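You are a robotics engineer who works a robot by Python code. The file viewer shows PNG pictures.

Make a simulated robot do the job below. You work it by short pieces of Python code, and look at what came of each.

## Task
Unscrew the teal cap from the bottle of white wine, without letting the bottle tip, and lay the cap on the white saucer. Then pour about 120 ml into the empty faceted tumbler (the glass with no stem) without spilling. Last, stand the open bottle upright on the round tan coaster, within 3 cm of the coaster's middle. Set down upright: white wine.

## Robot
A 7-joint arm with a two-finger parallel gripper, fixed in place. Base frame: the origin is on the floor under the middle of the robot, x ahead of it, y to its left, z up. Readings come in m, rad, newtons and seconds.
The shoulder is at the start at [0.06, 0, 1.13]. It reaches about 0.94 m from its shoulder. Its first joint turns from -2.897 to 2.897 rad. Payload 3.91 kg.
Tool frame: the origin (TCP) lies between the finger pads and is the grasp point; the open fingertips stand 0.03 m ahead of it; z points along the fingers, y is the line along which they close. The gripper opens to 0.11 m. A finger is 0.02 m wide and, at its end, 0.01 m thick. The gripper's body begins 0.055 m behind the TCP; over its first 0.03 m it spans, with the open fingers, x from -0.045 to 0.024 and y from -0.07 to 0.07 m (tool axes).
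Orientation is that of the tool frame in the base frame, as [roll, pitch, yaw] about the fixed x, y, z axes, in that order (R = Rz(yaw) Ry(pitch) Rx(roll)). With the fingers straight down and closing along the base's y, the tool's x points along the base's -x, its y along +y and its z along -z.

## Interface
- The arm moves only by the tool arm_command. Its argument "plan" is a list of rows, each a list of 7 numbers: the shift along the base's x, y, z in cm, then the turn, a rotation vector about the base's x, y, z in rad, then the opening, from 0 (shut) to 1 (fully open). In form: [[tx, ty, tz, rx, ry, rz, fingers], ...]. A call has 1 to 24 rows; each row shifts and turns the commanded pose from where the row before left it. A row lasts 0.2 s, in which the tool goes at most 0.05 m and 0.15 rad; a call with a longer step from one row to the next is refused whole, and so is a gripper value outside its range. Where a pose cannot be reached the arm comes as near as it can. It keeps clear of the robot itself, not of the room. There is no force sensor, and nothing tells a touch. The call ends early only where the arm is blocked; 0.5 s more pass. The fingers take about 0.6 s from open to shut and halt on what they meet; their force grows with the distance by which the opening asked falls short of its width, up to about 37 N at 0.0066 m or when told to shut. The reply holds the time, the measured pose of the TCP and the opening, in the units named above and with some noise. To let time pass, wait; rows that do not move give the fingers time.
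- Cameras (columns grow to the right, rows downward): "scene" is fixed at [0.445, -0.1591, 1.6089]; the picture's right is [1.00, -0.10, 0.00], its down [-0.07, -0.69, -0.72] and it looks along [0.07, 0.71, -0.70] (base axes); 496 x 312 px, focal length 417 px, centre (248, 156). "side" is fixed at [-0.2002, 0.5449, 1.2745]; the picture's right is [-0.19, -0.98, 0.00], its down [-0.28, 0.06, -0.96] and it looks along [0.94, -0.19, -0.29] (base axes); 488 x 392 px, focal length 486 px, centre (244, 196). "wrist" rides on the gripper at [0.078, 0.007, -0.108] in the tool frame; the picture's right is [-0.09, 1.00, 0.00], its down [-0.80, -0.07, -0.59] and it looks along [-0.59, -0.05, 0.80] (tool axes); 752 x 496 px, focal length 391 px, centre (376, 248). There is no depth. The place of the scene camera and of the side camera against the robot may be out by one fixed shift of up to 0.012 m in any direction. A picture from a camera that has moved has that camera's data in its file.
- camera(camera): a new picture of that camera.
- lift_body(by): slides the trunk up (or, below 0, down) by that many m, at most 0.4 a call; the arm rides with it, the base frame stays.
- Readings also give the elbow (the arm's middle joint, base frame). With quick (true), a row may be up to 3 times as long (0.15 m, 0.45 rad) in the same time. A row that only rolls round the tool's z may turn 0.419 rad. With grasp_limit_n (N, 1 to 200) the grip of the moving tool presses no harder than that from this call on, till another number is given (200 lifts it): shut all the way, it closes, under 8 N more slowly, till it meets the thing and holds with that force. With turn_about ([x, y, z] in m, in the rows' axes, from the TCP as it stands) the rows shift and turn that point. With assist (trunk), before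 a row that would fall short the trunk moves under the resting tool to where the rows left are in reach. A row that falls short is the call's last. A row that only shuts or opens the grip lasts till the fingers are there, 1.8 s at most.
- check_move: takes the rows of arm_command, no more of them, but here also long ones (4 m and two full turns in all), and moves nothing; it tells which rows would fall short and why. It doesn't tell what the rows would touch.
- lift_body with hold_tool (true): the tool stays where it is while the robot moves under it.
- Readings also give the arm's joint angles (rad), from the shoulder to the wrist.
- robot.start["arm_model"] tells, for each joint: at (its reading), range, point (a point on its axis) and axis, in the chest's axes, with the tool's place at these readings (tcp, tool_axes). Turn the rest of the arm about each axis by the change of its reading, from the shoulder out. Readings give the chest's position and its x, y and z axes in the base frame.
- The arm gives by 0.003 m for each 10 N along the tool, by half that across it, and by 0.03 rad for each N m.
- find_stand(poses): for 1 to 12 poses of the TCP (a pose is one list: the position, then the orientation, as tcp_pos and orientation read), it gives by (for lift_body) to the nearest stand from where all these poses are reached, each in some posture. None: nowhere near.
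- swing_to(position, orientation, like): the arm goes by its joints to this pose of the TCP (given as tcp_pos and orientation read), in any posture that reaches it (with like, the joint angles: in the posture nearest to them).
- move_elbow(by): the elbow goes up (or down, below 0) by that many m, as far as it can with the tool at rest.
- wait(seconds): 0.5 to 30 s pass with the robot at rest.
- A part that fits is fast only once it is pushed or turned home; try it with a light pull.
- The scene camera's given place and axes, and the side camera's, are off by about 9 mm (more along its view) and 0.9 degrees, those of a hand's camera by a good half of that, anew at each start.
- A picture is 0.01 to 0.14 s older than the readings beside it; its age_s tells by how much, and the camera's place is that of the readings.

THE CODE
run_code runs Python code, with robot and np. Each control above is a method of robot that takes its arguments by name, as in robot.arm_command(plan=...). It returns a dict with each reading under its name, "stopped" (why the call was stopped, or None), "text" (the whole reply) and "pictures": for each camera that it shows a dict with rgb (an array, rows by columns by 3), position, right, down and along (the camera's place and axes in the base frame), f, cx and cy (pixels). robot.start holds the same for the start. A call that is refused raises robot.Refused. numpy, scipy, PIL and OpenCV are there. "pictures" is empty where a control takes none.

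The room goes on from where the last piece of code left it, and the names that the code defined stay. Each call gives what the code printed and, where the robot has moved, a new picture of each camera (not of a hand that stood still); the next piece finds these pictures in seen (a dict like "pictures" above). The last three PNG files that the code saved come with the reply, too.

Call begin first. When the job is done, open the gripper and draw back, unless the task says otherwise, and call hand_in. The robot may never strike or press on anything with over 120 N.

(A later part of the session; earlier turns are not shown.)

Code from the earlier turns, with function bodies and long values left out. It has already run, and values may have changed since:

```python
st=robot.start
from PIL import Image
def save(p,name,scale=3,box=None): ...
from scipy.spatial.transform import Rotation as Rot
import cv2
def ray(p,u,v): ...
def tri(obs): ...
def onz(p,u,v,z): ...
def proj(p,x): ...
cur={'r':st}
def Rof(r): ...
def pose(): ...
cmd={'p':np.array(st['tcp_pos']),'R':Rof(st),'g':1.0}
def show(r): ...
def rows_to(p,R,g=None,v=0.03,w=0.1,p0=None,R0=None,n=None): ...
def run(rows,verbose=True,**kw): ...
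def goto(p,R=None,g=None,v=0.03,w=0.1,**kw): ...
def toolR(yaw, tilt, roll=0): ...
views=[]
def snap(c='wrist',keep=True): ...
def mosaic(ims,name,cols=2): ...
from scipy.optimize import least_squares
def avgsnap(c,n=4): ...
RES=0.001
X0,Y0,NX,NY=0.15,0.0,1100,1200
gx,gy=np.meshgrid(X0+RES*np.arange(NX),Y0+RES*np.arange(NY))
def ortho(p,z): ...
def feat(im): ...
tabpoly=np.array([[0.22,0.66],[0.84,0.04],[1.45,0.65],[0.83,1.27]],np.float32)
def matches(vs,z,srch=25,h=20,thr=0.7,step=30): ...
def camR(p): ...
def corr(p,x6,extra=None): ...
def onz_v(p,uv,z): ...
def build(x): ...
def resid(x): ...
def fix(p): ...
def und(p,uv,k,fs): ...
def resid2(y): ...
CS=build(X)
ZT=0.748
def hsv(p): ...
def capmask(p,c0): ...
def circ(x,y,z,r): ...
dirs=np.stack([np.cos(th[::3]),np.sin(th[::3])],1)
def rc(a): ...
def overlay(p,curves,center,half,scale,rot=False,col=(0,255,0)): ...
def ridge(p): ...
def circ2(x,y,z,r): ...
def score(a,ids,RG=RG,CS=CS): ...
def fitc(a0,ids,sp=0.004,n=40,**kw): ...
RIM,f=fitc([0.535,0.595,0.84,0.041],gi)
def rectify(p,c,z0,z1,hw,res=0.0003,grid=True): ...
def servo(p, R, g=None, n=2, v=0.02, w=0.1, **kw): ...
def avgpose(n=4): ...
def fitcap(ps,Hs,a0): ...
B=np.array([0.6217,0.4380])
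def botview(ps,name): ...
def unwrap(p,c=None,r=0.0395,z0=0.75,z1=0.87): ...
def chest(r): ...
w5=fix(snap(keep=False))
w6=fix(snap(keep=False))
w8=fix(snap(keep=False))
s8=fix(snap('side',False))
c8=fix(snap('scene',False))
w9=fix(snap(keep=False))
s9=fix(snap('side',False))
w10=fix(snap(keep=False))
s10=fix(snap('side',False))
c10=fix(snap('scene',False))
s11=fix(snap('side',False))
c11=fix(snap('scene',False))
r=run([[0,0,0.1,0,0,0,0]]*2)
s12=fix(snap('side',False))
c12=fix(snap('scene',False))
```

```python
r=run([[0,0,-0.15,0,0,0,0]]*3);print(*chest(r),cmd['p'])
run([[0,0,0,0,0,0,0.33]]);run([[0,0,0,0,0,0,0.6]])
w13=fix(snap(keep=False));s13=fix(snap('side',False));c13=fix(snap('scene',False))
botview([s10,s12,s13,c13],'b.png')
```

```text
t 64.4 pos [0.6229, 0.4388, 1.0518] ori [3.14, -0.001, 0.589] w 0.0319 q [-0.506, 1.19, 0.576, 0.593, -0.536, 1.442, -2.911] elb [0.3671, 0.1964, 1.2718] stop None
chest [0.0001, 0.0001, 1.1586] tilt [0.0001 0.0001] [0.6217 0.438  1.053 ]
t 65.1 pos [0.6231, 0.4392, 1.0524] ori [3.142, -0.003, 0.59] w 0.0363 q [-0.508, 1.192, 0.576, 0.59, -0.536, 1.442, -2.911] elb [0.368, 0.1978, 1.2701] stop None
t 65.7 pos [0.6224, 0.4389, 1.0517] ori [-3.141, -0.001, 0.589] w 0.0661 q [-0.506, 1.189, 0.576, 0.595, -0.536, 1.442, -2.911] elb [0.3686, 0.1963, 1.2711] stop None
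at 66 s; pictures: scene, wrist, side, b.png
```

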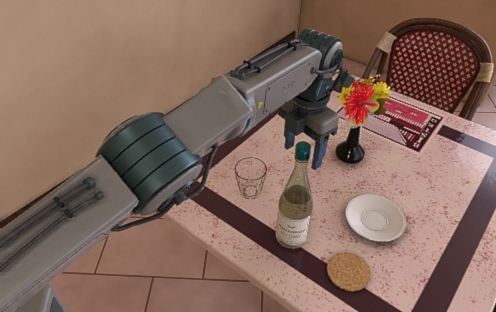

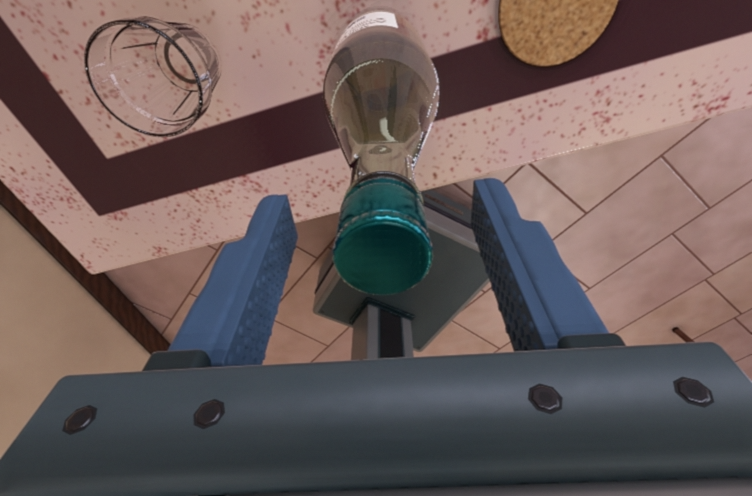

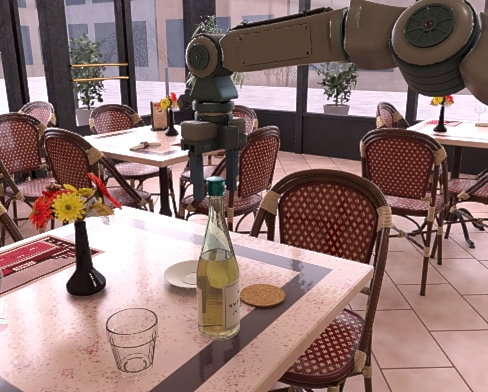

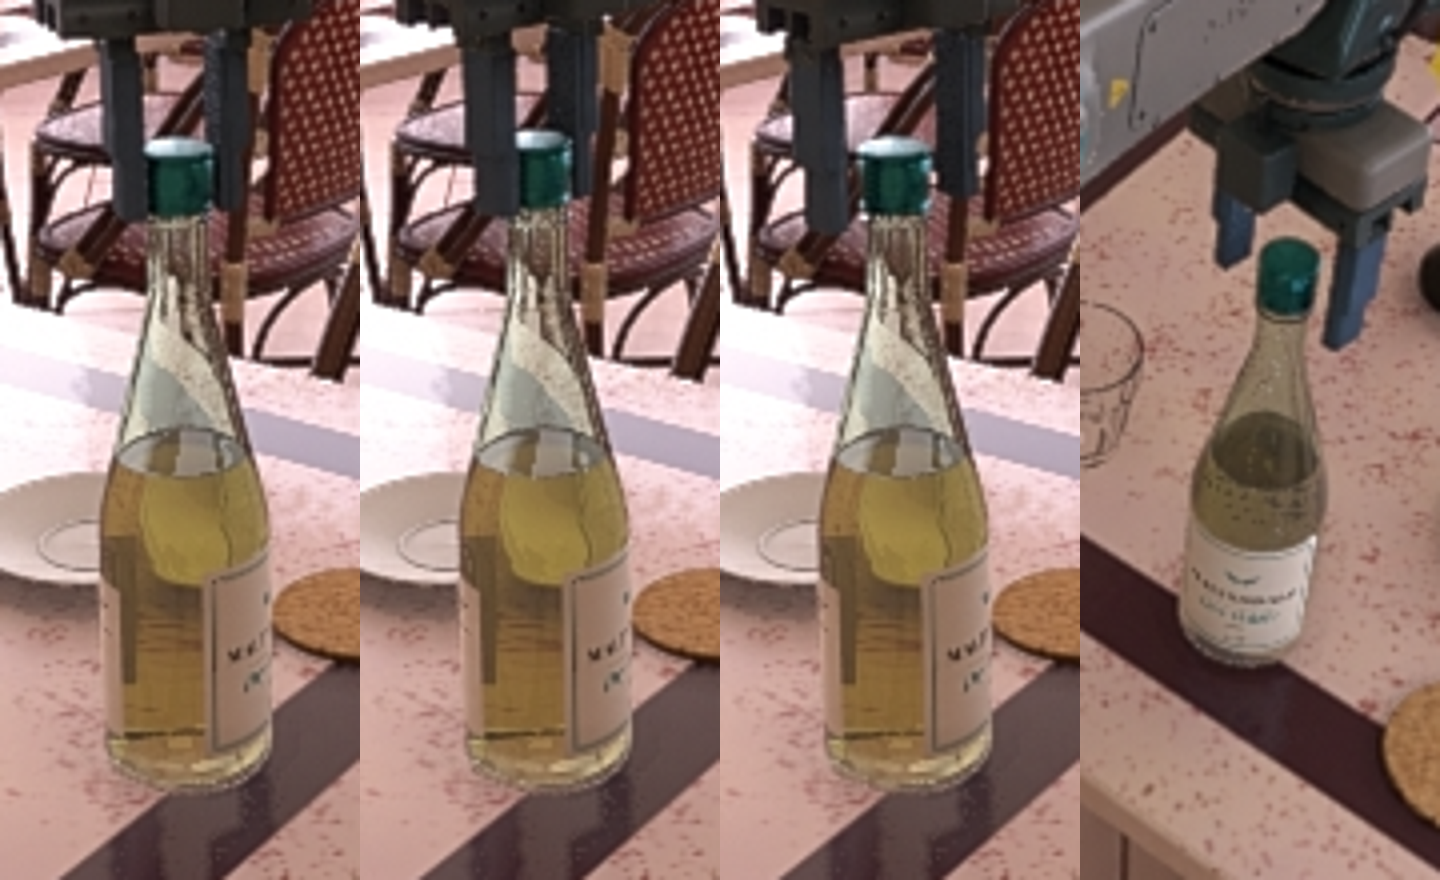

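```python
AM=st['arm_model'];Q0=np.array(AM['at']);PT=np.array(AM['point']);AX=np.array(AM['axis']);AX/=np.linalg.norm(AX,axis=1,keepdims=True);RNG=np.array(AM['range'])
TA=Rot.from_matrix(np.array(AM['tool_axes']).T).as_matrix()
def rodr(a,t):
    K=np.array([[0,-a[2],a[1]],[a[2],0,-a[0]],[-a[1],a[0],0]]);return np.eye(3)+np.sin(t)*K+(1-np.cos(t))*K@K
def fk(q,h):
    R=np.eye(3);t=np.array([0,0,h]);pts=[]
    for i in range(7):
        pts.append(R@PT[i]+t)
        Ri=rodr(AX[i],q[i]-Q0[i]);t=R@(PT[i]-Ri@PT[i])+t;R=R@Ri
    return R@np.array(AM['tcp'])+t,R@TA,np.array(pts)
r=cur['r'];p,R,pts=fk(r['joint angles'],r['chest position'][2]);print(p,r['tcp_pos'],Rot.from_matrix(R).as_euler('xyz'),r['orientation']);print(pts)
print(np.linalg.norm(PT[3]-PT[1]),np.linalg.norm(PT[5]-PT[3]))
def ik(p,R,h,q0,wq=0.002):
    Rm=R.as_matrix();q0=np.clip(q0,RNG[:,0]+0.021,RNG[:,1]-0.021)
    def f(q):
        a,b,_=fk(q,h);return np.r_[a-p,0.3*Rot.from_matrix(b@Rm.T).as_rotvec(),wq*(q-q0)]
    s=least_squares(f,q0,bounds=(RNG[:,0]+0.02,RNG[:,1]-0.02));return s.x,np.linalg.norm(s.fun[:6])
def iks(p,R,h,n=12,seed=0):
    rng=np.random.default_rng(seed);out=[]
    for k in range(n):
        q0=np.array([-0.6,1.0,0,0.8,0,0,0])+rng.uniform(-1,1,7)*[0.2,0.2,0.8,0.2,2.8,1.2,2.9]
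        q,e=ik(np.array(p),R,h,q0,0.0005)
        if e<0.001: out.append(q)
    return out
for nm,pp,RR,h in [('cap',[0.61,0.425,1.05],toolR(50,60,180),1.1),('saucer',np.array([0.837,0.452,0.773])-0.02*toolR(50,60,180).as_matrix()[:,2],toolR(50,60,180),0.97)]:
    print(nm)
    for q in iks(pp,RR,h): print(q.round(2),fk(q,h)[2][3].round(3))
```

```text
[0.6231 0.4378 1.0527] [0.6224, 0.4389, 1.0517] [ 3.1406 -0.001   0.5884] [-3.141, -0.001, 0.589]
[[ 0.06   -0.0002  0.9979]
 [ 0.06   -0.0002  1.1579]
 [ 0.1526  0.0511  1.2004]
 [ 0.3688  0.1944  1.2701]
 [ 0.4616  0.2654  1.288 ]
 [ 0.6228  0.4378  1.2577]
 [ 0.6229  0.4378  1.1877]]
0.3818564389924569 0.3520344017280129
cap
[-0.97  0.7  -0.52  1.75  2.24  0.57  0.96] [0.229 0.211 1.369]
[ 0.23  1.23  1.39  1.75 -2.23  0.61 -1.94] [ 0.419 -0.047  1.222]
[-0.46  0.64  0.17  1.75 -0.63 -0.32 -2.76] [0.288 0.12  1.381]
[-0.23  0.69  0.49  1.75 -0.24 -0.25  2.98] [0.318 0.078 1.371]
[-0.04  0.79  0.77  1.75 -2.84  0.25 -0.85] [0.347 0.038 1.349]
[-0.73  0.65 -0.2   1.75 -0.83 -0.44 -2.41] [0.257 0.168 1.381]
[-0.69  0.64 -0.15  1.75 -0.81 -0.42 -2.45] [0.262 0.161 1.382]
[-0.93  0.69 -0.48  1.75 -0.89 -0.55 -2.21] [0.233 0.205 1.372]
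[-0.82  0.66 -0.32  1.75 -0.86 -0.48 -2.32] [0.247 0.184 1.378]
[-0.25  0.69  0.45  1.75  2.84  0.25 -0.08] [0.314 0.083 1.373]
[ 0.09  0.9   0.99  1.75  0.66 -0.33  1.79] [0.372 0.005 1.32 ]
[-0.04  0.79  0.77  1.75  0.31 -0.25  2.29] [0.347 0.038 1.349]
saucer
[-0.58  1.47 -0.61  0.54  1.78  0.58  1.74] [0.39  0.192 0.976]
[-0.35  1.44  0.35  0.54 -2.46 -0.33 -1.21] [0.414 0.141 0.983]
[-0.48  1.43 -0.18  0.54 -1.77 -0.46 -1.4 ] [0.401 0.17  0.986]
[-0.23  1.53  0.94  0.54 -0.38  0.31  2.45] [0.424 0.115 0.962]
[-0.33  1.45  0.42  0.54 -2.58 -0.32 -1.16] [0.416 0.138 0.981]
[-0.49  1.43 -0.2   0.54 -1.75 -0.46 -1.4 ] [0.401 0.171 0.985]
[-0.49  1.44 -0.23  0.54 -1.71 -0.47 -1.41] [0.4   0.173 0.985]
[-0.43  1.43  0.    0.54 -1.97 -0.41 -1.37] [0.406 0.161 0.987]
[-0.62  1.5  -0.78  0.54 -1.21 -0.62 -1.37] [0.386 0.199 0.969]
[-0.23  1.53  0.89  0.54  2.84 -0.3  -0.73] [0.424 0.116 0.964]
[-0.35  1.44  0.32  0.54  0.74  0.34  1.91] [0.414 0.143 0.984]
[-0.32  1.46  0.47  0.54  0.48  0.31  2.03] [0.417 0.135 0.98 ]
at 66 s; pictures: none, as the robot has not moved
```

```python
goto([B[0],B[1],1.10],v=0.02)
goto([0.48,0.32,1.17],v=0.03)
RC=toolR(50,60,180)
def swing(p,R,like):
    r=robot.swing_to(position=list(map(float,p)),orientation=list(map(float,R.as_euler('xyz'))),like=list(map(float,like)));cur['r']=r;show(r)
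    cmd['p']=np.array(p,float);cmd['R']=R
    if r['stopped']: cmd['p'],cmd['R']=pose()
    return r
pp=np.array([0.53,0.33,1.13])
q,e=ik(pp,RC,cur['r']['chest position'][2],np.array([-0.73,0.5,-0.2,2.0,-0.83,-0.44,-2.41]));print(q,e)
qa=np.array(cur['r']['joint angles'])
for t in np.linspace(0,1,6):
    a,b,c=fk(qa+(q-qa)*t,1.158);print(a,b[:,2])
```

```text
t 66.8 pos [0.6217, 0.44, 1.0996] ori [-3.141, -0.002, 0.589] w 0.0661 q [-0.541, 1.178, 0.576, 0.468, -0.527, 1.562, -2.943] elb [0.3616, 0.2047, 1.276] stop None
t 68.6 pos [0.4796, 0.3226, 1.1692] ori [-3.141, -0.002, 0.587] w 0.0661 q [-0.105, 0.546, 0.791, 1.571, -0.41, 1.192, -2.756] elb [0.2743, 0.0502, 1.475] stop None
[-0.7303  0.3893 -0.2681  2.1588 -0.7664 -0.5779 -2.5742] 1.1446296677258359e-05
[0.4795 0.3217 1.1685] [ 0.0043  0.0029 -1.    ]
[0.5128 0.3319 1.1258] [ 0.217   0.085  -0.9725]
[0.5383 0.3358 1.103 ] [ 0.3937  0.1972 -0.8978]
[0.5512 0.3366 1.0978] [ 0.5136  0.3393 -0.7881]
[0.5487 0.3349 1.1072] [ 0.5674  0.5005 -0.6538]
[0.53   0.33   1.1285] [ 0.5566  0.6634 -0.5   ]
at 69 s; pictures: scene, wrist, side
```

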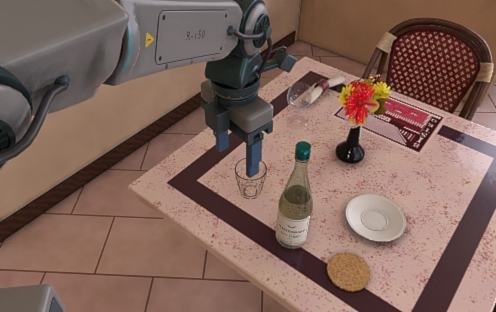

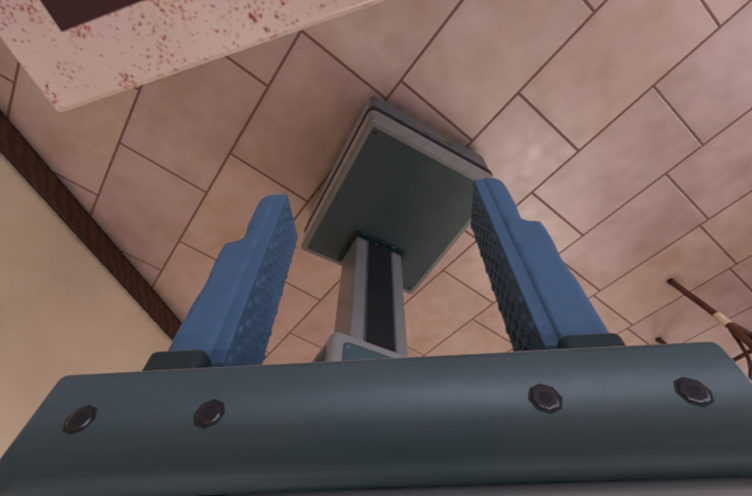

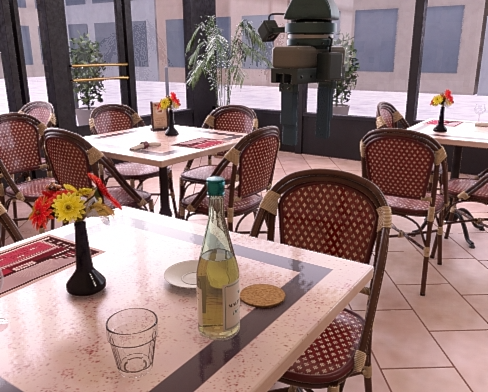

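```python
pp=np.array([0.53,0.33,1.16])
q,e=ik(pp,RC,1.158,q)
swing(pp,RC,q)
zc=RC.as_matrix()[:,2]
CG=np.array([B[0],B[1],1.039])   # grip point on the cap's axis
servo(CG-0.085*zc,RC,n=1)
p=fix(snap());h=capmask(p,[B[0],B[1],1.037])
def fitcapxy(ps,Hs,zt,zb,rad=0.0157):
    def rc(a):
        r=[]
        for p,h in zip(ps,Hs):
            uv=proj(p,np.vstack([circ(a[0],a[1],zt+a[2],rad),circ(a[0],a[1],zb+a[2],rad)]))
            r.append((uv@dirs.T).max(0)-(h@dirs.T).max(0))
        return np.r_[np.concatenate(r),a[2]/0.0003]
    s=least_squares(rc,[B[0],B[1],0],x_scale=0.001,loss='soft_l1');return s.x,np.abs(s.fun).mean()
c,e=fitcapxy([p],[h],1.0505,1.022);print(c,e)
Image.fromarray(overlay(p,[circ(c[0],c[1],1.0505+c[2],0.0157),circ(c[0],c[1],1.022+c[2],0.0157)],[B[0],B[1],1.03],(80,80),5,col=(255,0,0))).save('m.png')
```

```text
t 71.3 pos [0.5298, 0.3289, 1.16] ori [-3.141, -1.048, 0.87] w 0.0661 q [-0.682, 0.323, -0.209, 2.14, -0.848, -0.499, -2.501] elb [0.1845, 0.0913, 1.5108] stop None
t 74.0 pos [0.5754, 0.3837, 1.081] ori [-3.14, -1.045, 0.87] w 0.0661 q [-0.754, 0.609, -0.253, 1.958, -0.677, -0.581, -2.587] elb [0.2477, 0.1662, 1.454] stop None
[ 0.6264  0.4427 -0.0015] 1.0149941184323914
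at 74 s; pictures: scene, wrist, side, m.png
```

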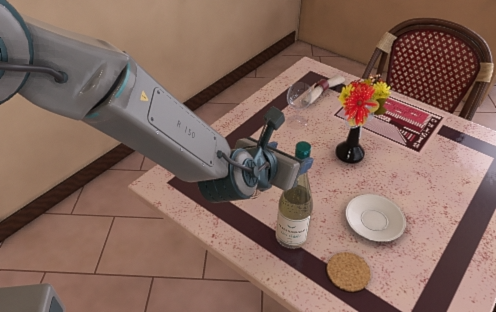

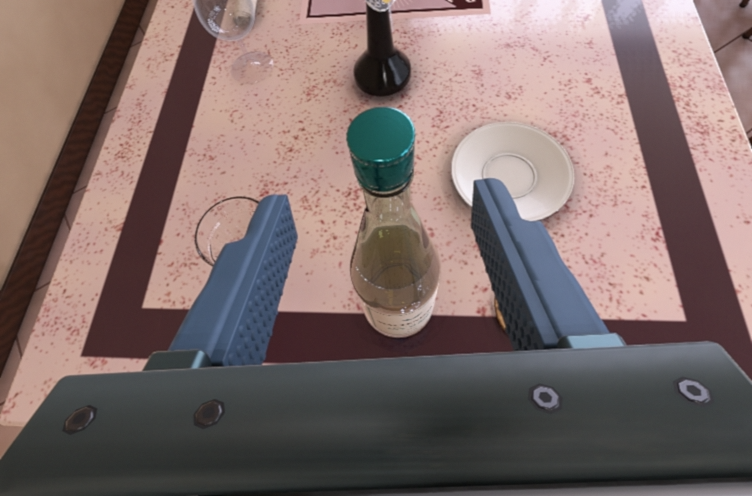

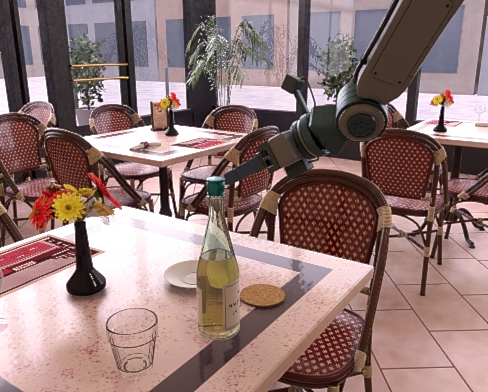

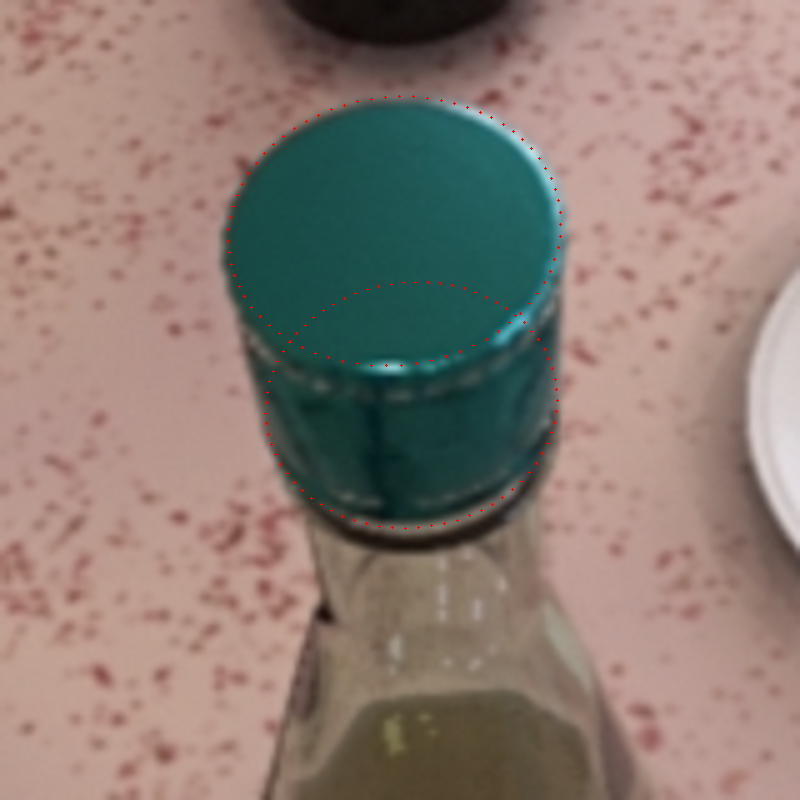

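```python
sN=fix(snap('side',False));cN=fix(snap('scene',False))
ps=[p,w13];hs=[capmask(q_,[B[0],B[1],1.037]) for q_ in ps]
c,e=fitcap(ps,hs,[B[0],B[1],1.05,1.022,0.0157]);print(c,e)
mosaic([overlay(q_,[circ(c[0],c[1],c[2],c[4]),circ(c[0],c[1],c[3],c[4])],[B[0],B[1],1.035],hh,sc,col=(255,0,0)) for q_,hh,sc in ((p,(75,75),3),(w13,(75,75),3),(sN,(25,25),9),(c13,(25,25),9))],'m.png',4)
# saucer
extra=[fix(v) for v in views[9:]]+[w6,w5]
SV=[CS[2],CS[3],CS[4],CS[5]]+[fix(views[9]),fix(views[10]),p,w6,w5]
RGs=[ridge(q_) for q_ in SV]
SF,f=fitc([0.843,0.461,0.753,0.031],range(len(SV)),sp=0.002,n=20,RG=RGs,CS=SV);print('saucer floor ring',SF,f)
mosaic([overlay(q_,[circ(*SF),circ(SF[0],SF[1],0.766,0.073)],SF[:3],(80,80),3,col=(255,0,0)) for q_ in (SV[0],SV[1],SV[6],SV[7],CS[10],CS[9])],'o.png',3)
```

```text
[0.624  0.4388 1.0537 1.0282 0.0151] 0.6926059779780167
saucer floor ring [0.8397 0.4605 0.754  0.0323] -0.037883286916051445
at 74 s; pictures: m.png, o.png
```

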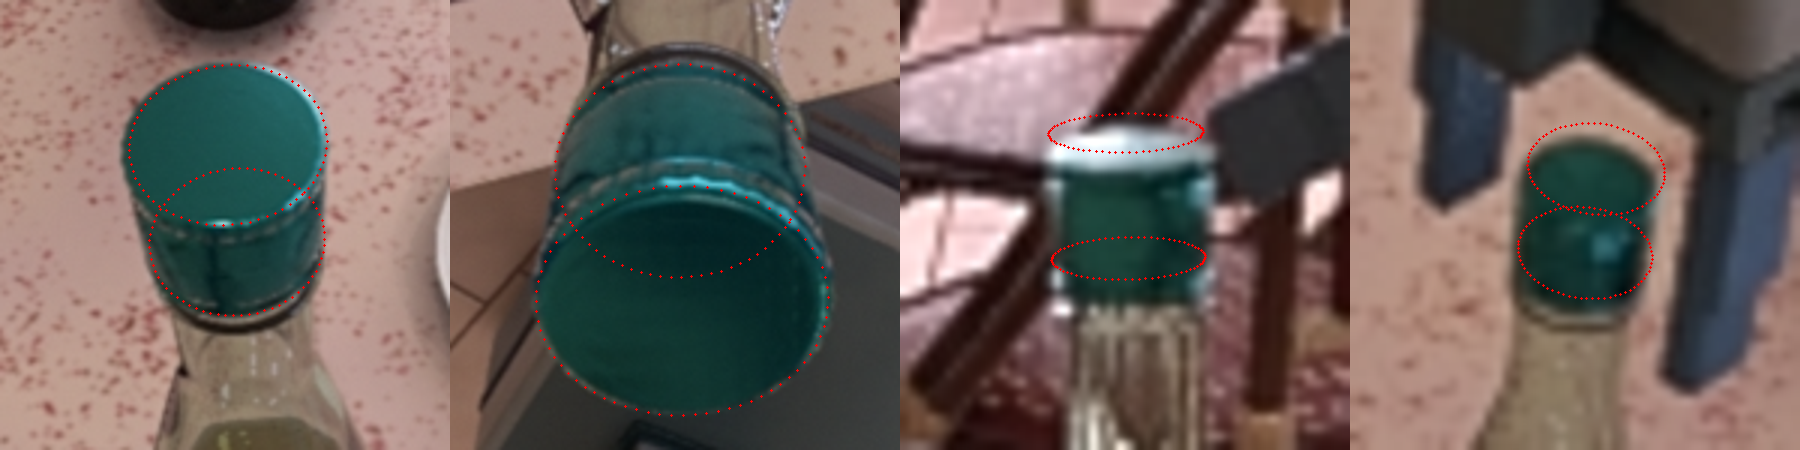

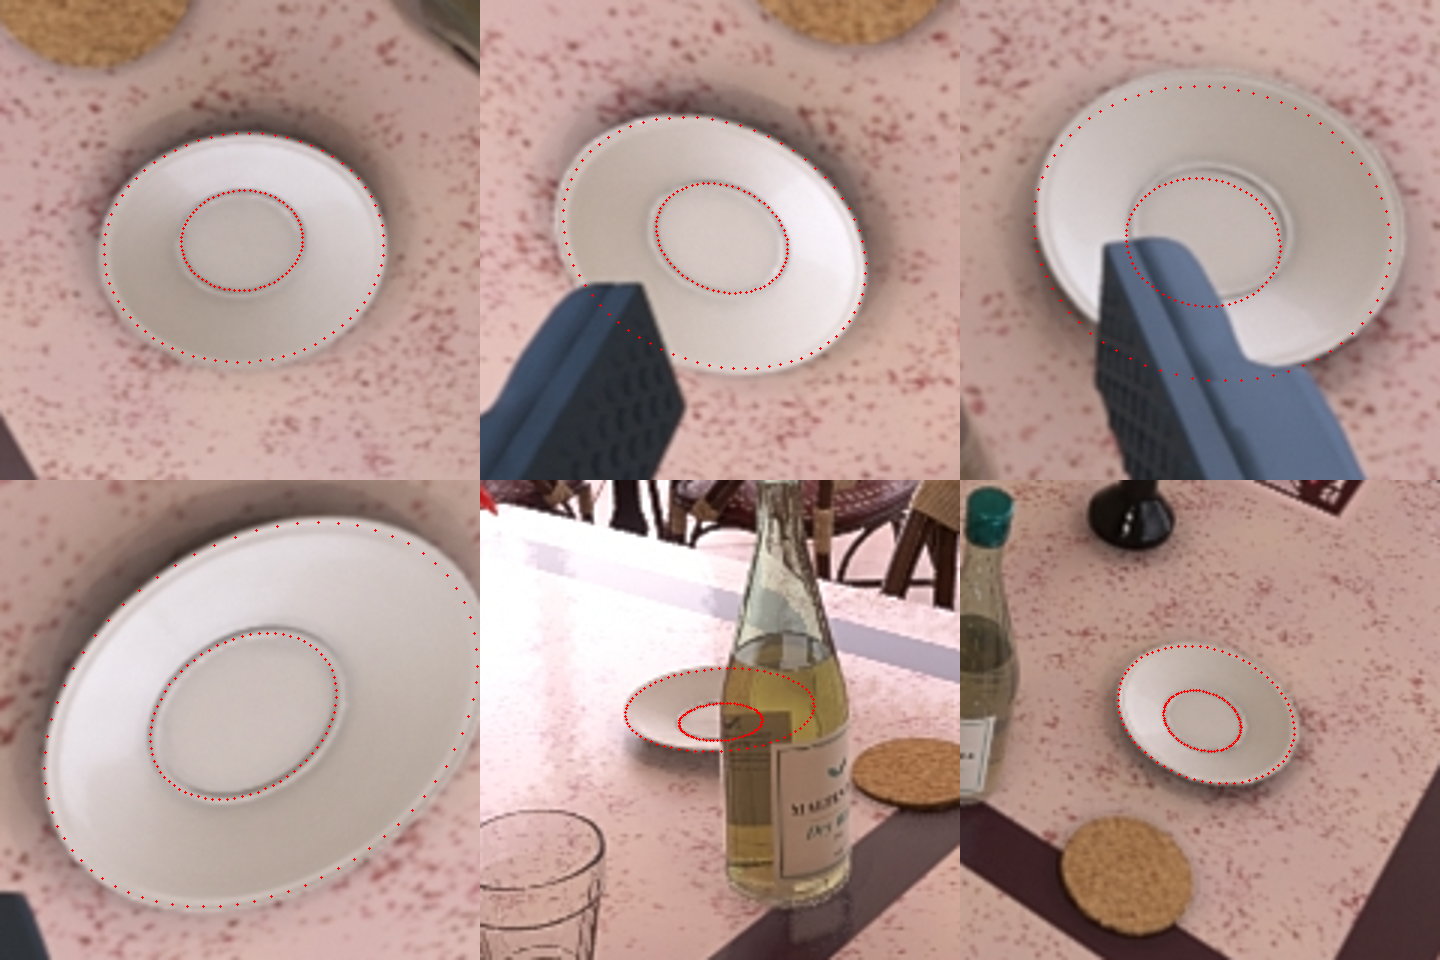

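```python
def makeref(cs):
    Fs=[];Ws=[]
    for q_ in cs:
        im,m=ortho(q_,ZT);m=m.astype(np.float32)
        # hide what stands on the table
        hide=np.ones(q_['rgb'].shape[:2],np.uint8)
        for (x,y,r0,z1) in ((0.6222,0.438,0.045,1.06),(RIM[0],RIM[1],0.047,0.845),(0.84,0.461,0.08,0.77),(0.735,0.325,0.055,0.755),(0.845,0.71,0.05,0.92)):
            pts=np.vstack([circ(x,y,ZT,r0),circ(x,y,z1,r0)]);dep=(pts-q_['position'])@q_['along']
            if dep.min()>0.02: cv2.fillConvexPoly(hide,cv2.convexHull(proj(q_,pts).astype(np.int32)),0)
        G=np.stack([gx,gy,np.full_like(gx,ZT)],-1);uv=(proj(q_,G)-0.5).astype(np.float32)
        m*=cv2.remap(hide,uv[...,0],uv[...,1],cv2.INTER_NEAREST);m=cv2.erode(m,np.ones((9,9)))
        d=np.linalg.norm(G-q_['position'],axis=-1);w=m*(q_['f']/d*(q_['position'][2]-ZT)/d/500)**4
        Fs.append(feat(im));Ws.append(w)
    Ws=np.array(Ws);return ((np.array(Fs)*Ws).sum(0)/(Ws.sum(0)+1e-9)).astype(np.float32),(Ws.sum(0)>0).astype(np.uint8)
REF,REFM=makeref(CS[:9]+[CS[9]])
def locate(q_,h=18,srch=20,step=20,thr=0.65,verbose=True):
    im,m=ortho(q_,ZT);F=feat(im);M=cv2.erode(m*REFM,np.ones((2*h+5,2*h+5),np.uint8))
    P3=[];UV=[]
    for y in range(60,NY-60,step):
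        for x in range(60,NX-60,step):
            if not M[y,x] or cv2.pointPolygonTest(tabpoly,(float(gx[y,x]),float(gy[y,x])),True)<0.03: continue
            T=REF[y-h:y+h+1,x-h:x+h+1]
            if T.std()>0.07: continue
            c=cv2.matchTemplate(F[y-h-srch:y+h+srch+1,x-h-srch:x+h+srch+1],T,cv2.TM_CCOEFF_NORMED)
            _,mx,_,(a,b)=cv2.minMaxLoc(c)
            if mx<thr or a in(0,2*srch) or b in (0,2*srch):continue
            cxx=c[b,a-1]-2*mx+c[b,a+1];cyy=c[b-1,a]-2*mx+c[b+1,a];cxy=(c[b+1,a+1]+c[b-1,a-1]-c[b+1,a-1]-c[b-1,a+1])/4
            if np.linalg.eigvalsh([[cxx,cxy],[cxy,cyy]])[1]>-0.02: continue
            da,db=-np.linalg.solve([[cxx,cxy],[cxy,cyy]],[(c[b,a+1]-c[b,a-1])/2,(c[b+1,a]-c[b-1,a])/2])
            P1=np.array([gx[y,x],gy[y,x],ZT]);P3.append(P1);UV.append(proj(q_,P1+RES*np.array([a+da-srch,b+db-srch,0])))
    P3=np.array(P3);UV=np.array(UV)
    if len(P3)<8: print('few matches',len(P3));return q_
    f=lambda e: np.r_[((proj(corr(q_,np.zeros(6),e),P3)-UV)/0.4).ravel(),e[:3]/0.003,e[3:]/0.01]
    s=least_squares(f,np.zeros(6),loss='cauchy',x_scale=0.001)
    o=corr(q_,np.zeros(6),s.x)
    if 'tcp' in q_ and q_['cam']=='wrist':
        Re=Rot.from_rotvec(s.x[3:]).as_matrix();o['tcp']=o['position']+Re@(q_['tcp']-q_['position']);o['R']=Re@q_['R']
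        if verbose: print('n',len(P3),'med',np.median(np.abs(s.fun[:-6])*0.4).round(2),'corr',s.x,'tcp err',o['tcp']-q_['tcp'])
    elif verbose: print('n',len(P3),'corr',s.x)
    return o
pL=locate(p);w13L=locate(w13);w6L=locate(w6);w8L=locate(w8);w9L=locate(w9)
c,e=fitcap([pL,w13L],hs,[B[0],B[1],1.05,1.022,0.0157]);print(c,e)
```

```text
n 265 med 0.03 corr [-0.0013 -0.0023 -0.0024  0.0019  0.0024  0.002 ] tcp err [-0.0016 -0.002  -0.0024]
few matches 7
n 51 med 0.05 corr [ 0.001  -0.0001  0.0015 -0.0016  0.0012 -0.0015] tcp err [ 0.0008 -0.0003  0.0016]
n 91 med 0.03 corr [-0.0012  0.0002  0.0011  0.0016  0.0008 -0.0014] tcp err [-0.0012  0.0003  0.0011]
n 89 med 0.03 corr [ 0.0007  0.0016  0.0004  0.0001  0.0006 -0.0017] tcp err [0.0008 0.0016 0.0004]
[0.6223 0.4376 1.0508 1.0249 0.0154] 0.6488010511105594
at 74 s; pictures: none, as the robot has not moved
```

```python
B=np.array([0.6224,0.4379]);CG=np.array([B[0],B[1],1.0385])
def truepose(verbose=True):
    q_=locate(fix(snap(keep=False)),verbose=verbose);return q_
def shift(d,rv=(0,0,0),v=0.01,w=0.08,**kw):
    return goto(cmd['p']+np.asarray(d),Rot.from_rotvec(rv)*cmd['R'],v=v,w=w,**kw)
tgt=CG-0.018*zc
shift(tgt-pL['tcp'],(RC*Rot.from_matrix(pL['R']).inv()).as_rotvec())
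robot.wait(seconds=0.5)
q1=truepose();print(q1['tcp'],tgt,q1['R'].T@(CG-q1['tcp']))
h=capmask(q1,[B[0],B[1],1.037]);c,e=fitcapxy([q1],[h],1.0508,1.025,0.0154);print(c,e)
sN=fix(snap('side',False));Image.fromarray(overlay(sN,[],CG,(50,40),8)).save('m.png')
```

```text
t 75.9 pos [0.6134, 0.4273, 1.0491] ori [3.128, -1.051, 0.884] w 0.0661 q [-0.757, 0.771, -0.234, 1.751, -0.66, -0.539, -2.557] elb [0.2785, 0.1934, 1.4037] stop None
n 258 med 0.04 corr [-0.0012 -0.0019 -0.0015  0.0022  0.0025  0.0019] tcp err [-0.0015 -0.0016 -0.0015]
[0.6119 0.4257 1.0476] [0.6124 0.426  1.0475] [0.0001 0.0002 0.0185]
[ 0.6269  0.4444 -0.009 ] 5.530216953172763
at 76 s; pictures: scene, wrist, side, m.png
```

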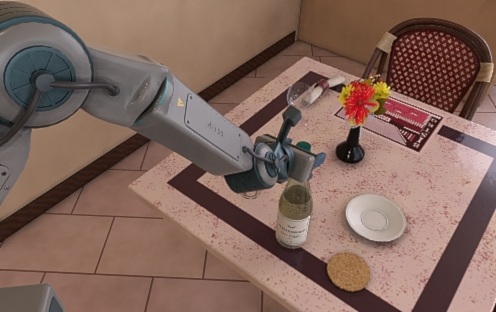

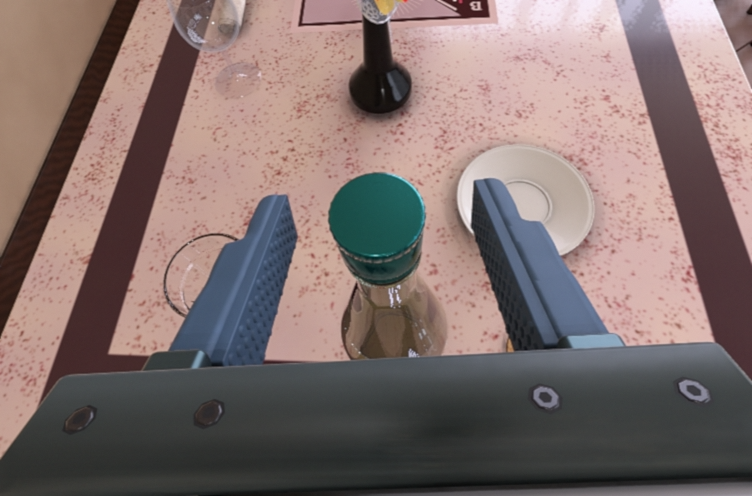

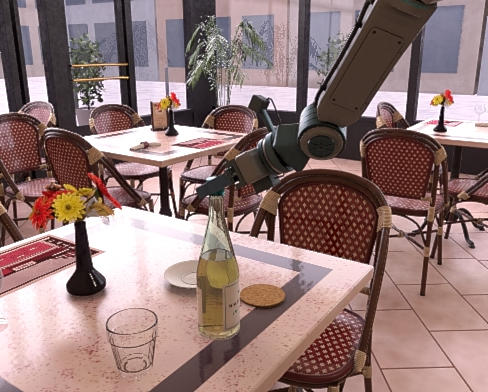

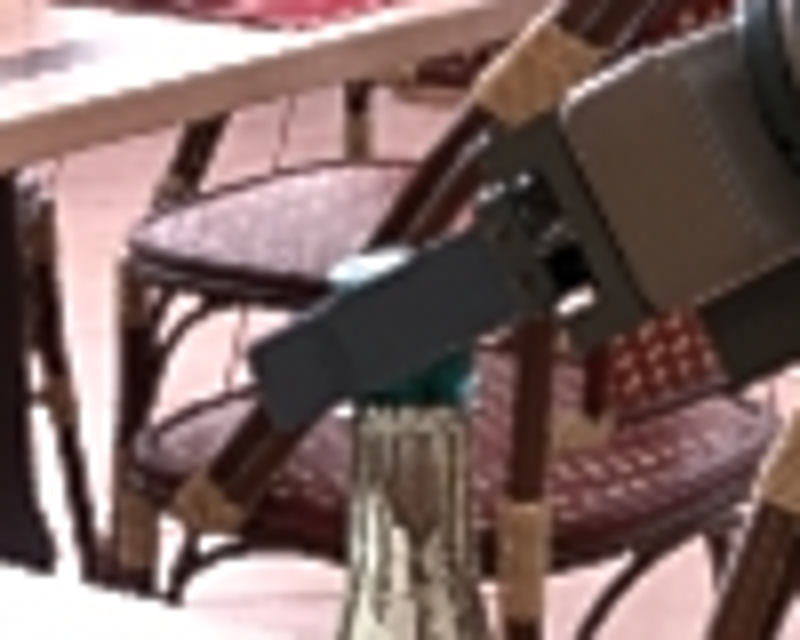

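```python
ov0=overlay(q1,[circ(B[0],B[1],1.0505,0.0157),circ(B[0],B[1],1.022,0.0157)],CG,(100,80),3,col=(255,0,0))
run([[0,0,0,0,0,0,0.4]])
r=run([[0,0,0,0,0,0,0.0]],grasp_limit_n=12);print(*chest(r))
q2=truepose();sA=fix(snap('side',False))
ov1=overlay(q2,[circ(B[0],B[1],1.0505,0.0157),circ(B[0],B[1],1.022,0.0157)],CG,(100,80),3,col=(255,0,0))
r=run([[0,0,0.15,0,0,0,0]]*4);print(*chest(r))
q3=truepose();sB=fix(snap('side',False))
ov2=overlay(q3,[circ(B[0],B[1],1.0505,0.0157),circ(B[0],B[1],1.022,0.0157)],CG,(100,80),3,col=(255,0,0))
mosaic([ov0,ov1,ov2],'m.png',3);botview([sN,sA,sB],'b.png')
```

```text
t 77.0 pos [0.6136, 0.4271, 1.0491] ori [3.128, -1.05, 0.883] w 0.044 q [-0.757, 0.771, -0.234, 1.751, -0.66, -0.539, -2.555] elb [0.2771, 0.1941, 1.4079] stop None
t 78.2 pos [0.6133, 0.4262, 1.0486] ori [3.128, -1.05, 0.883] w 0.0324 q [-0.757, 0.771, -0.234, 1.751, -0.661, -0.539, -2.555] elb [0.2771, 0.1941, 1.4079] stop None
chest [-0.0005, -0.0005, 1.1613] tilt [0.     0.0002]
n 248 med 0.04 corr [-0.0011 -0.0018 -0.0015  0.0022  0.0024  0.0018] tcp err [-0.0014 -0.0015 -0.0015]
t 79.4 pos [0.6134, 0.4267, 1.0556] ori [3.128, -1.05, 0.881] w 0.0323 q [-0.754, 0.757, -0.229, 1.752, -0.675, -0.527, -2.545] elb [0.2745, 0.193, 1.4116] stop None
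chest [-0.0005, -0.0004, 1.1613] tilt [0.0001 0.0003]
n 244 med 0.04 corr [-0.0015 -0.0023 -0.0015  0.0005  0.0012  0.0022] tcp err [-0.0018 -0.0022 -0.0015]
at 79 s; pictures: scene, wrist, side, m.png, b.png
```

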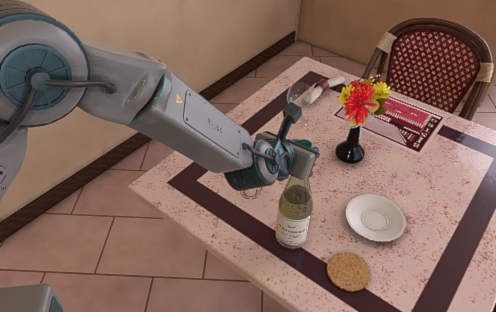

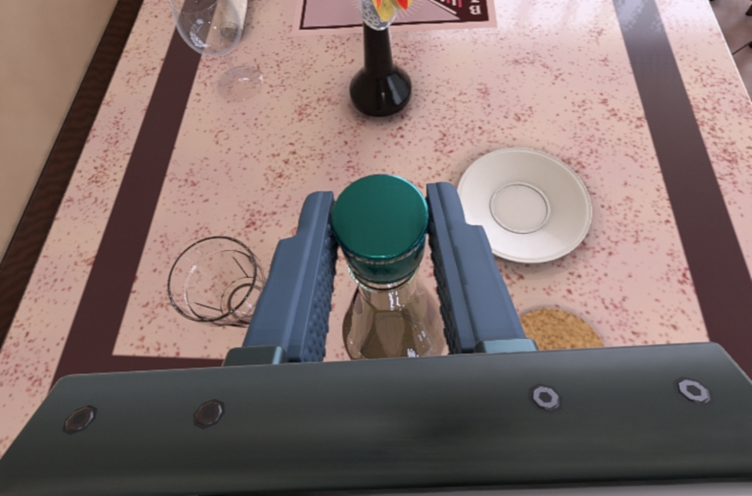

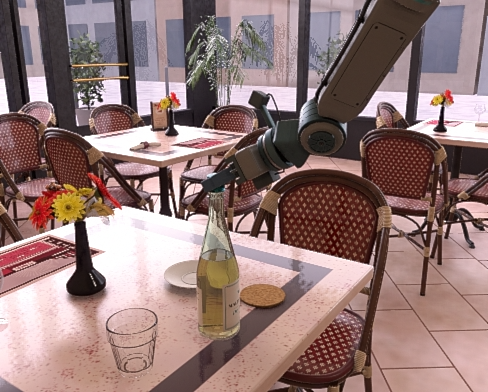

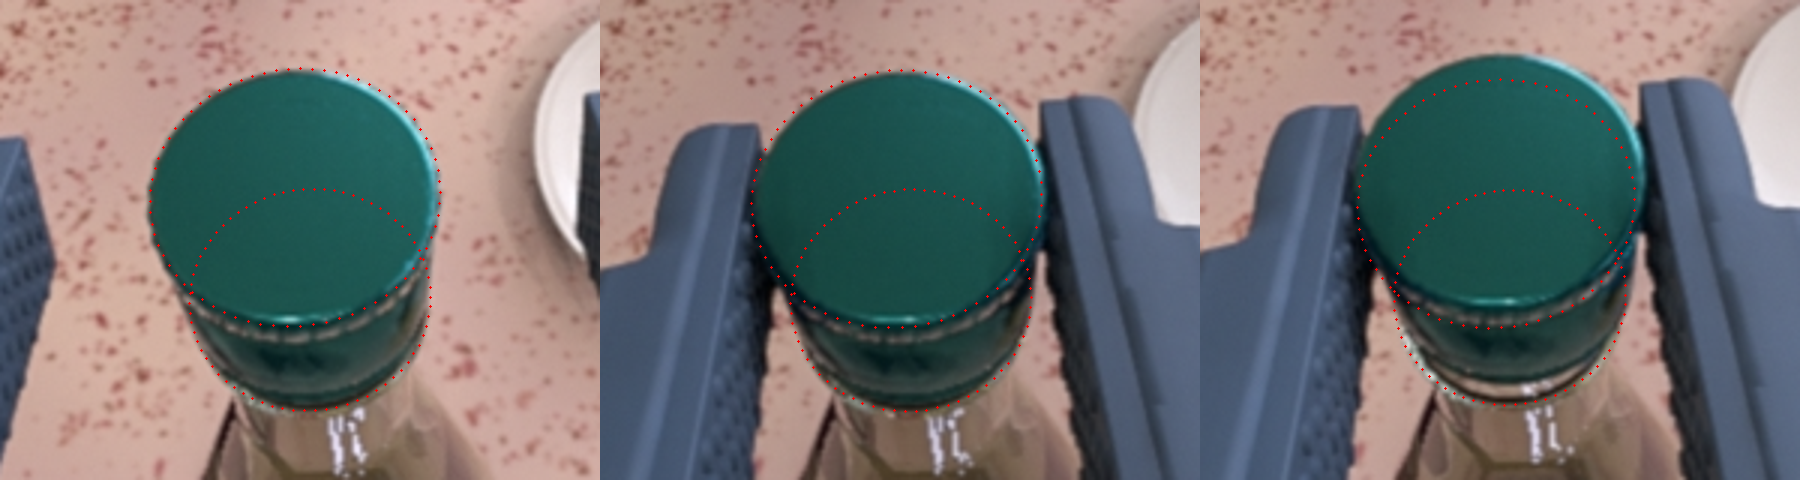

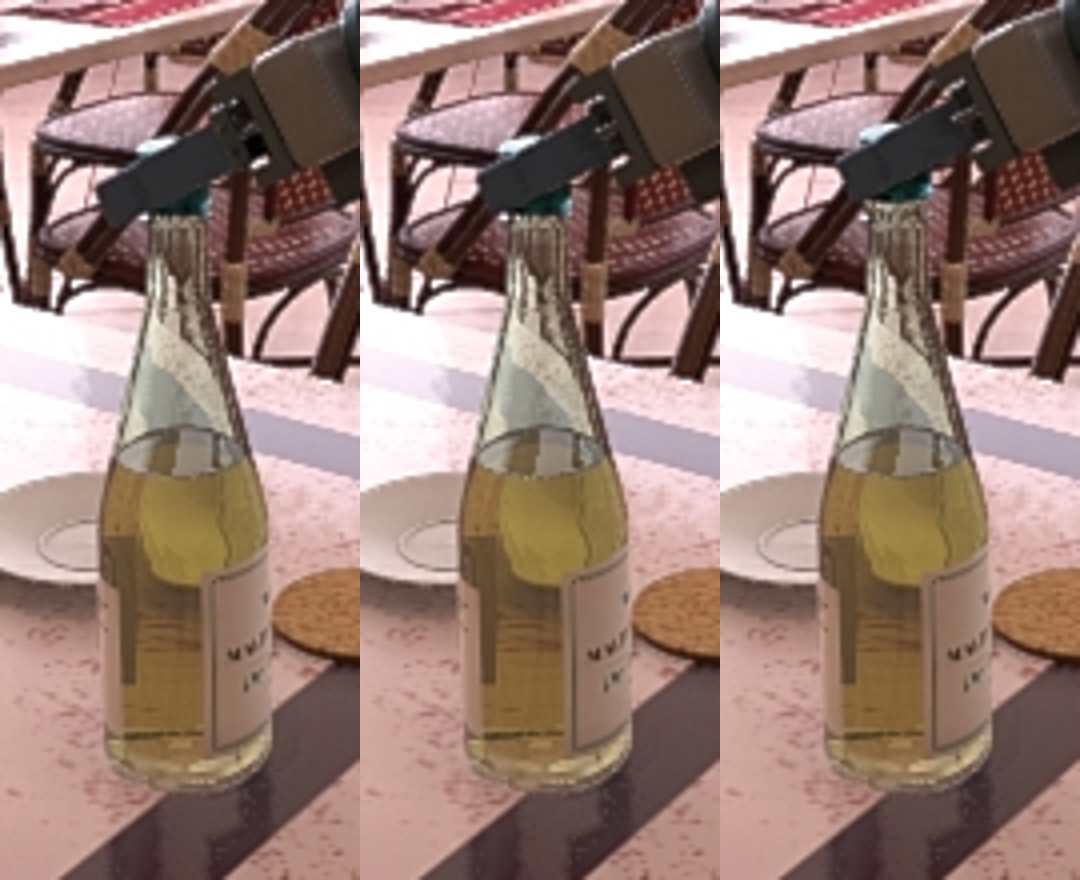

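```python
CAPB=q2['R'].T@(np.array([B[0],B[1],1.022])-q2['tcp']);CAPAX=q2['R'].T@np.array([0,0,1.]);print(CAPB,CAPAX)
run([[0,0,0.3,0,0,0,0]]*6+[[0,0,0.8,0,0,0,0]]*4)
BZ=np.array([0.748,0.865,0.885,0.905,0.94,0.968,0.99,1.047]);BR=np.array([0.0395,0.0395,0.036,0.0305,0.0235,0.018,0.015,0.015])
def dbottle(P,c=None):
    c=B if c is None else c
    P=np.atleast_2d(P);rho=np.linalg.norm(P[:,:2]-c,axis=1);zz=np.linspace(0.748,1.047,60);rr=np.interp(zz,BZ,BR)
    return np.hypot(np.maximum(rho[:,None]-rr,0),P[:,2:3]-zz).min(1)
GP=np.array([[x,y,z] for x in(-0.045,0.03) for y in(-0.075,0,0.075) for z in(-0.055,-0.09,-0.125)]+[[x,y,z] for x in(0.06,0.11) for y in(-0.02,0.03) for z in(-0.09,-0.13,-0.17)])
def clear(q,h,c=None):
    p,R,pts=fk(q,h);t=np.linspace(0,1,12)[:,None]
    segs={'upper':(pts[1],pts[3],0.065),'fore':(pts[3],pts[5],0.055),'wrist':(pts[5],p-0.12*R[:,2],0.05)}
    o={}
    for k,(a,b,r_) in segs.items():
        P=a+(b-a)*t;o[k]=round(float((dbottle(P,c)-r_).min()),3)
        on=P[:,0]+P[:,1]>0.86-0.09
        if on.any(): o[k+'_tab']=round(float(P[on,2].min()-r_-ZT),3)
    G=p+GP@R.T;o['grip']=round(float(dbottle(G,c).min()),3);o['grip_tab']=round(float(G[:,2].min()-ZT),3)
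    return o
SAU=np.array([0.836,0.457,0.754])
for yaw in (45,50,55,60):
  for h in (0.95,1.0):
    R_=toolR(yaw,60,180);tp=SAU-R_.as_matrix()@CAPB
    q,e=ik(tp,R_,h,np.array([-0.48,1.43,-0.18,0.54,-1.77,-0.46,-1.4]));print(yaw,h,q.round(2),round(e,4),clear(q,h))
```

```text
[-0.0134 -0.0005  0.0272] [ 0.8675  0.0035 -0.4975]
t 81.8 pos [0.6145, 0.4258, 1.1069] ori [3.128, -1.05, 0.881] w 0.0323 q [-0.716, 0.66, -0.18, 1.742, -0.806, -0.435, -2.442] elb [0.2642, 0.1657, 1.4393] stop None
45 0.95 [-0.52  1.37 -0.19  0.63 -1.75 -0.36 -1.36] 0.0 {'upper': 0.258, 'fore': 0.048, 'fore_tab': 0.079, 'wrist': 0.049, 'wrist_tab': 0.041, 'grip': 0.026, 'grip_tab': 0.02}
45 1.0 [-0.5   1.48 -0.16  0.53 -1.73 -0.34 -1.41] 0.0 {'upper': 0.26, 'fore': 0.048, 'fore_tab': 0.079, 'wrist': 0.049, 'wrist_tab': 0.041, 'grip': 0.026, 'grip_tab': 0.02}
50 0.95 [-0.49  1.41 -0.2   0.54 -1.79 -0.47 -1.35] 0.0 {'upper': 0.257, 'fore': 0.063, 'fore_tab': 0.079, 'wrist': 0.062, 'wrist_tab': 0.041, 'grip': 0.037, 'grip_tab': 0.02}
50 1.0 [-0.48  1.54 -0.21  0.41 -1.79 -0.46 -1.34] 0.0 {'upper': 0.259, 'fore': 0.063, 'fore_tab': 0.079, 'wrist': 0.062, 'wrist_tab': 0.041, 'grip': 0.037, 'grip_tab': 0.02}
55 0.95 [-0.46  1.5  -0.25  0.36 -1.85 -0.59 -1.27] 0.0001 {'upper': 0.255, 'fore': 0.077, 'fore_tab': 0.079, 'wrist': 0.075, 'wrist_tab': 0.041, 'grip': 0.05, 'grip_tab': 0.02}
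55 1.0 [-0.45  1.64 -0.26  0.21 -1.85 -0.58 -1.24] 0.0039 {'upper': 0.262, 'fore': 0.077, 'fore_tab': 0.079, 'wrist': 0.073, 'wrist_tab': 0.042, 'grip': 0.049, 'grip_tab': 0.02}
60 0.95 [-0.43  1.57 -0.27  0.21 -1.87 -0.7  -1.24] 0.0066 {'upper': 0.258, 'fore': 0.089, 'fore_tab': 0.078, 'wrist': 0.082, 'wrist_tab': 0.041, 'grip': 0.057, 'grip_tab': 0.02}
60 1.0 [-0.43  1.63 -0.23  0.21 -1.84 -0.65 -1.33] 0.0124 {'upper': 0.265, 'fore': 0.089, 'fore_tab': 0.079, 'wrist': 0.078, 'wrist_tab': 0.042, 'grip': 0.053, 'grip_tab': 0.021}
at 82 s; pictures: scene, wrist, side
```

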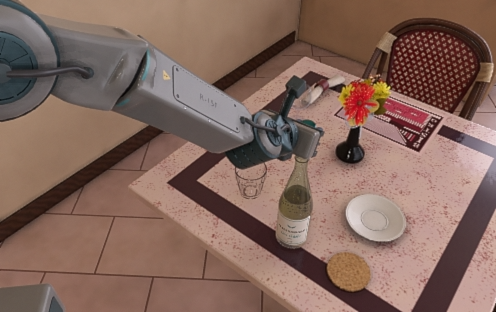

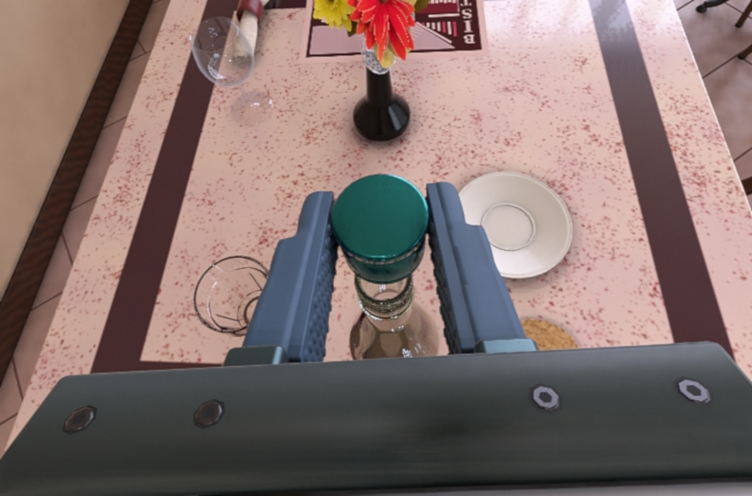

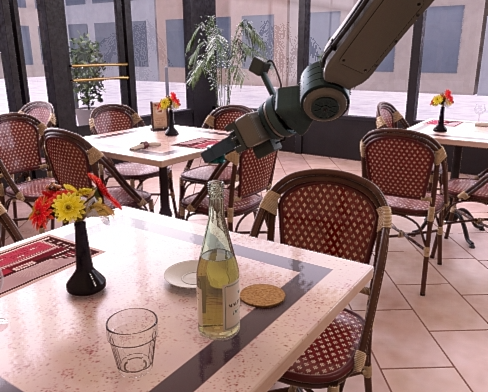

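```python
def pathclear(rows,h=None,c=None,q=None):
    q=np.array(cur['r']['joint angles']) if q is None else q;h=cur['r']['chest position'][2] if h is None else h
    p=cmd['p'].copy();R=cmd['R'];best={}
    for row in rows:
        p=p+np.array(row[:3])/100;R=Rot.from_rotvec(row[3:6])*R
        q,e=ik(p,R,h,q);o=clear(q,h,c);o['-err']=-round(e,4)
        for k,v in o.items(): best[k]=min(best.get(k,9),v)
    return best,q.round(2)
rows=rows_to([0.755,0.325,1.11],cmd['R'],v=0.025);print(pathclear(rows),robot.check_move(plan=rows)['text'])
r=run(rows)
q=np.array(r['joint angles']);print([clear(q,h) for h in (1.16,1.05,0.95)])
```

```text
({'upper': 0.468, 'fore': 0.185, 'fore_tab': 0.406, 'wrist': 0.109, 'wrist_tab': 0.369, 'grip': 0.081, 'grip_tab': 0.347, '-err': np.float64(-0.0)}, array([-0.41,  0.84, -0.16,  1.37, -1.42, -0.55, -1.95])) every row is in reach
t 83.7 pos [0.7565, 0.325, 1.108] ori [3.129, -1.048, 0.882] w 0.0323 q [-0.391, 0.84, -0.124, 1.368, -1.433, -0.536, -1.953] elb [0.3462, 0.1147, 1.3873] stop None
[{'upper': 0.468, 'fore': 0.23, 'fore_tab': 0.407, 'wrist': 0.174, 'wrist_tab': 0.37, 'grip': 0.118, 'grip_tab': 0.348}, {'upper': 0.406, 'fore': 0.185, 'fore_tab': 0.297, 'wrist': 0.139, 'wrist_tab': 0.26, 'grip': 0.09, 'grip_tab': 0.238}, {'upper': 0.366, 'fore': 0.178, 'fore_tab': 0.197, 'wrist': 0.13, 'wrist_tab': 0.16, 'grip': 0.082, 'grip_tab': 0.138}]
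at 84 s; pictures: scene, wrist, side
```

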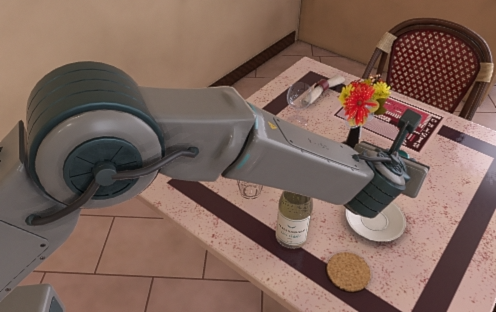

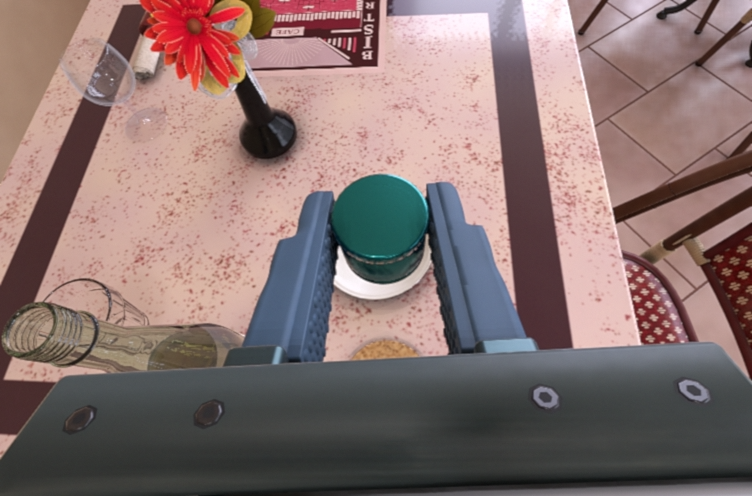

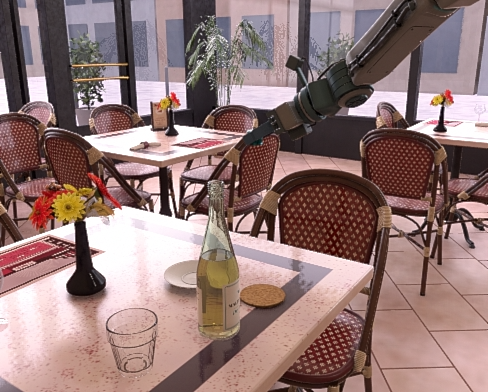

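```python
def lift(by,hold=False):
    h0=cur['r']['chest position'][2]
    r=robot.lift_body(by=by,hold_tool=True) if hold else robot.lift_body(by=by)
    cur['r']=r;show(r);cmd['p'],cmd['R']=pose();return r
lift(-0.21)
q4=truepose()
Rw=toolR(50,60,180);TP=SAU-Rw.as_matrix()@CAPB;print(TP)
err=q4['tcp']-cmd['p'];Rerr=Rot.from_matrix(q4['R'])*cmd['R'].inv()
rows=rows_to(TP+[0,0,0.05]-err,Rerr.inv()*Rw,v=0.02);print(pathclear(rows),robot.check_move(plan=rows)['text'])
```

```text
t 86.8 pos [0.7568, 0.326, 0.8996] ori [3.128, -1.049, 0.883] w 0.0323 q [-0.38, 0.84, -0.106, 1.37, -1.436, -0.525, -1.958] elb [0.348, 0.1097, 1.1805] stop None
n 141 med 0.03 corr [-0.0022 -0.0012 -0.001   0.0016  0.0018  0.0011] tcp err [-0.0025 -0.001  -0.001 ]
[0.8256 0.4438 0.7792]
({'upper': 0.263, 'fore': 0.073, 'fore_tab': 0.13, 'wrist': 0.069, 'wrist_tab': 0.092, 'grip': 0.039, 'grip_tab': 0.071, '-err': np.float64(-0.0)}, array([-0.53,  1.35, -0.33,  0.55, -1.78, -0.53, -1.24])) every row is in reach
at 87 s; pictures: scene, wrist, side
```

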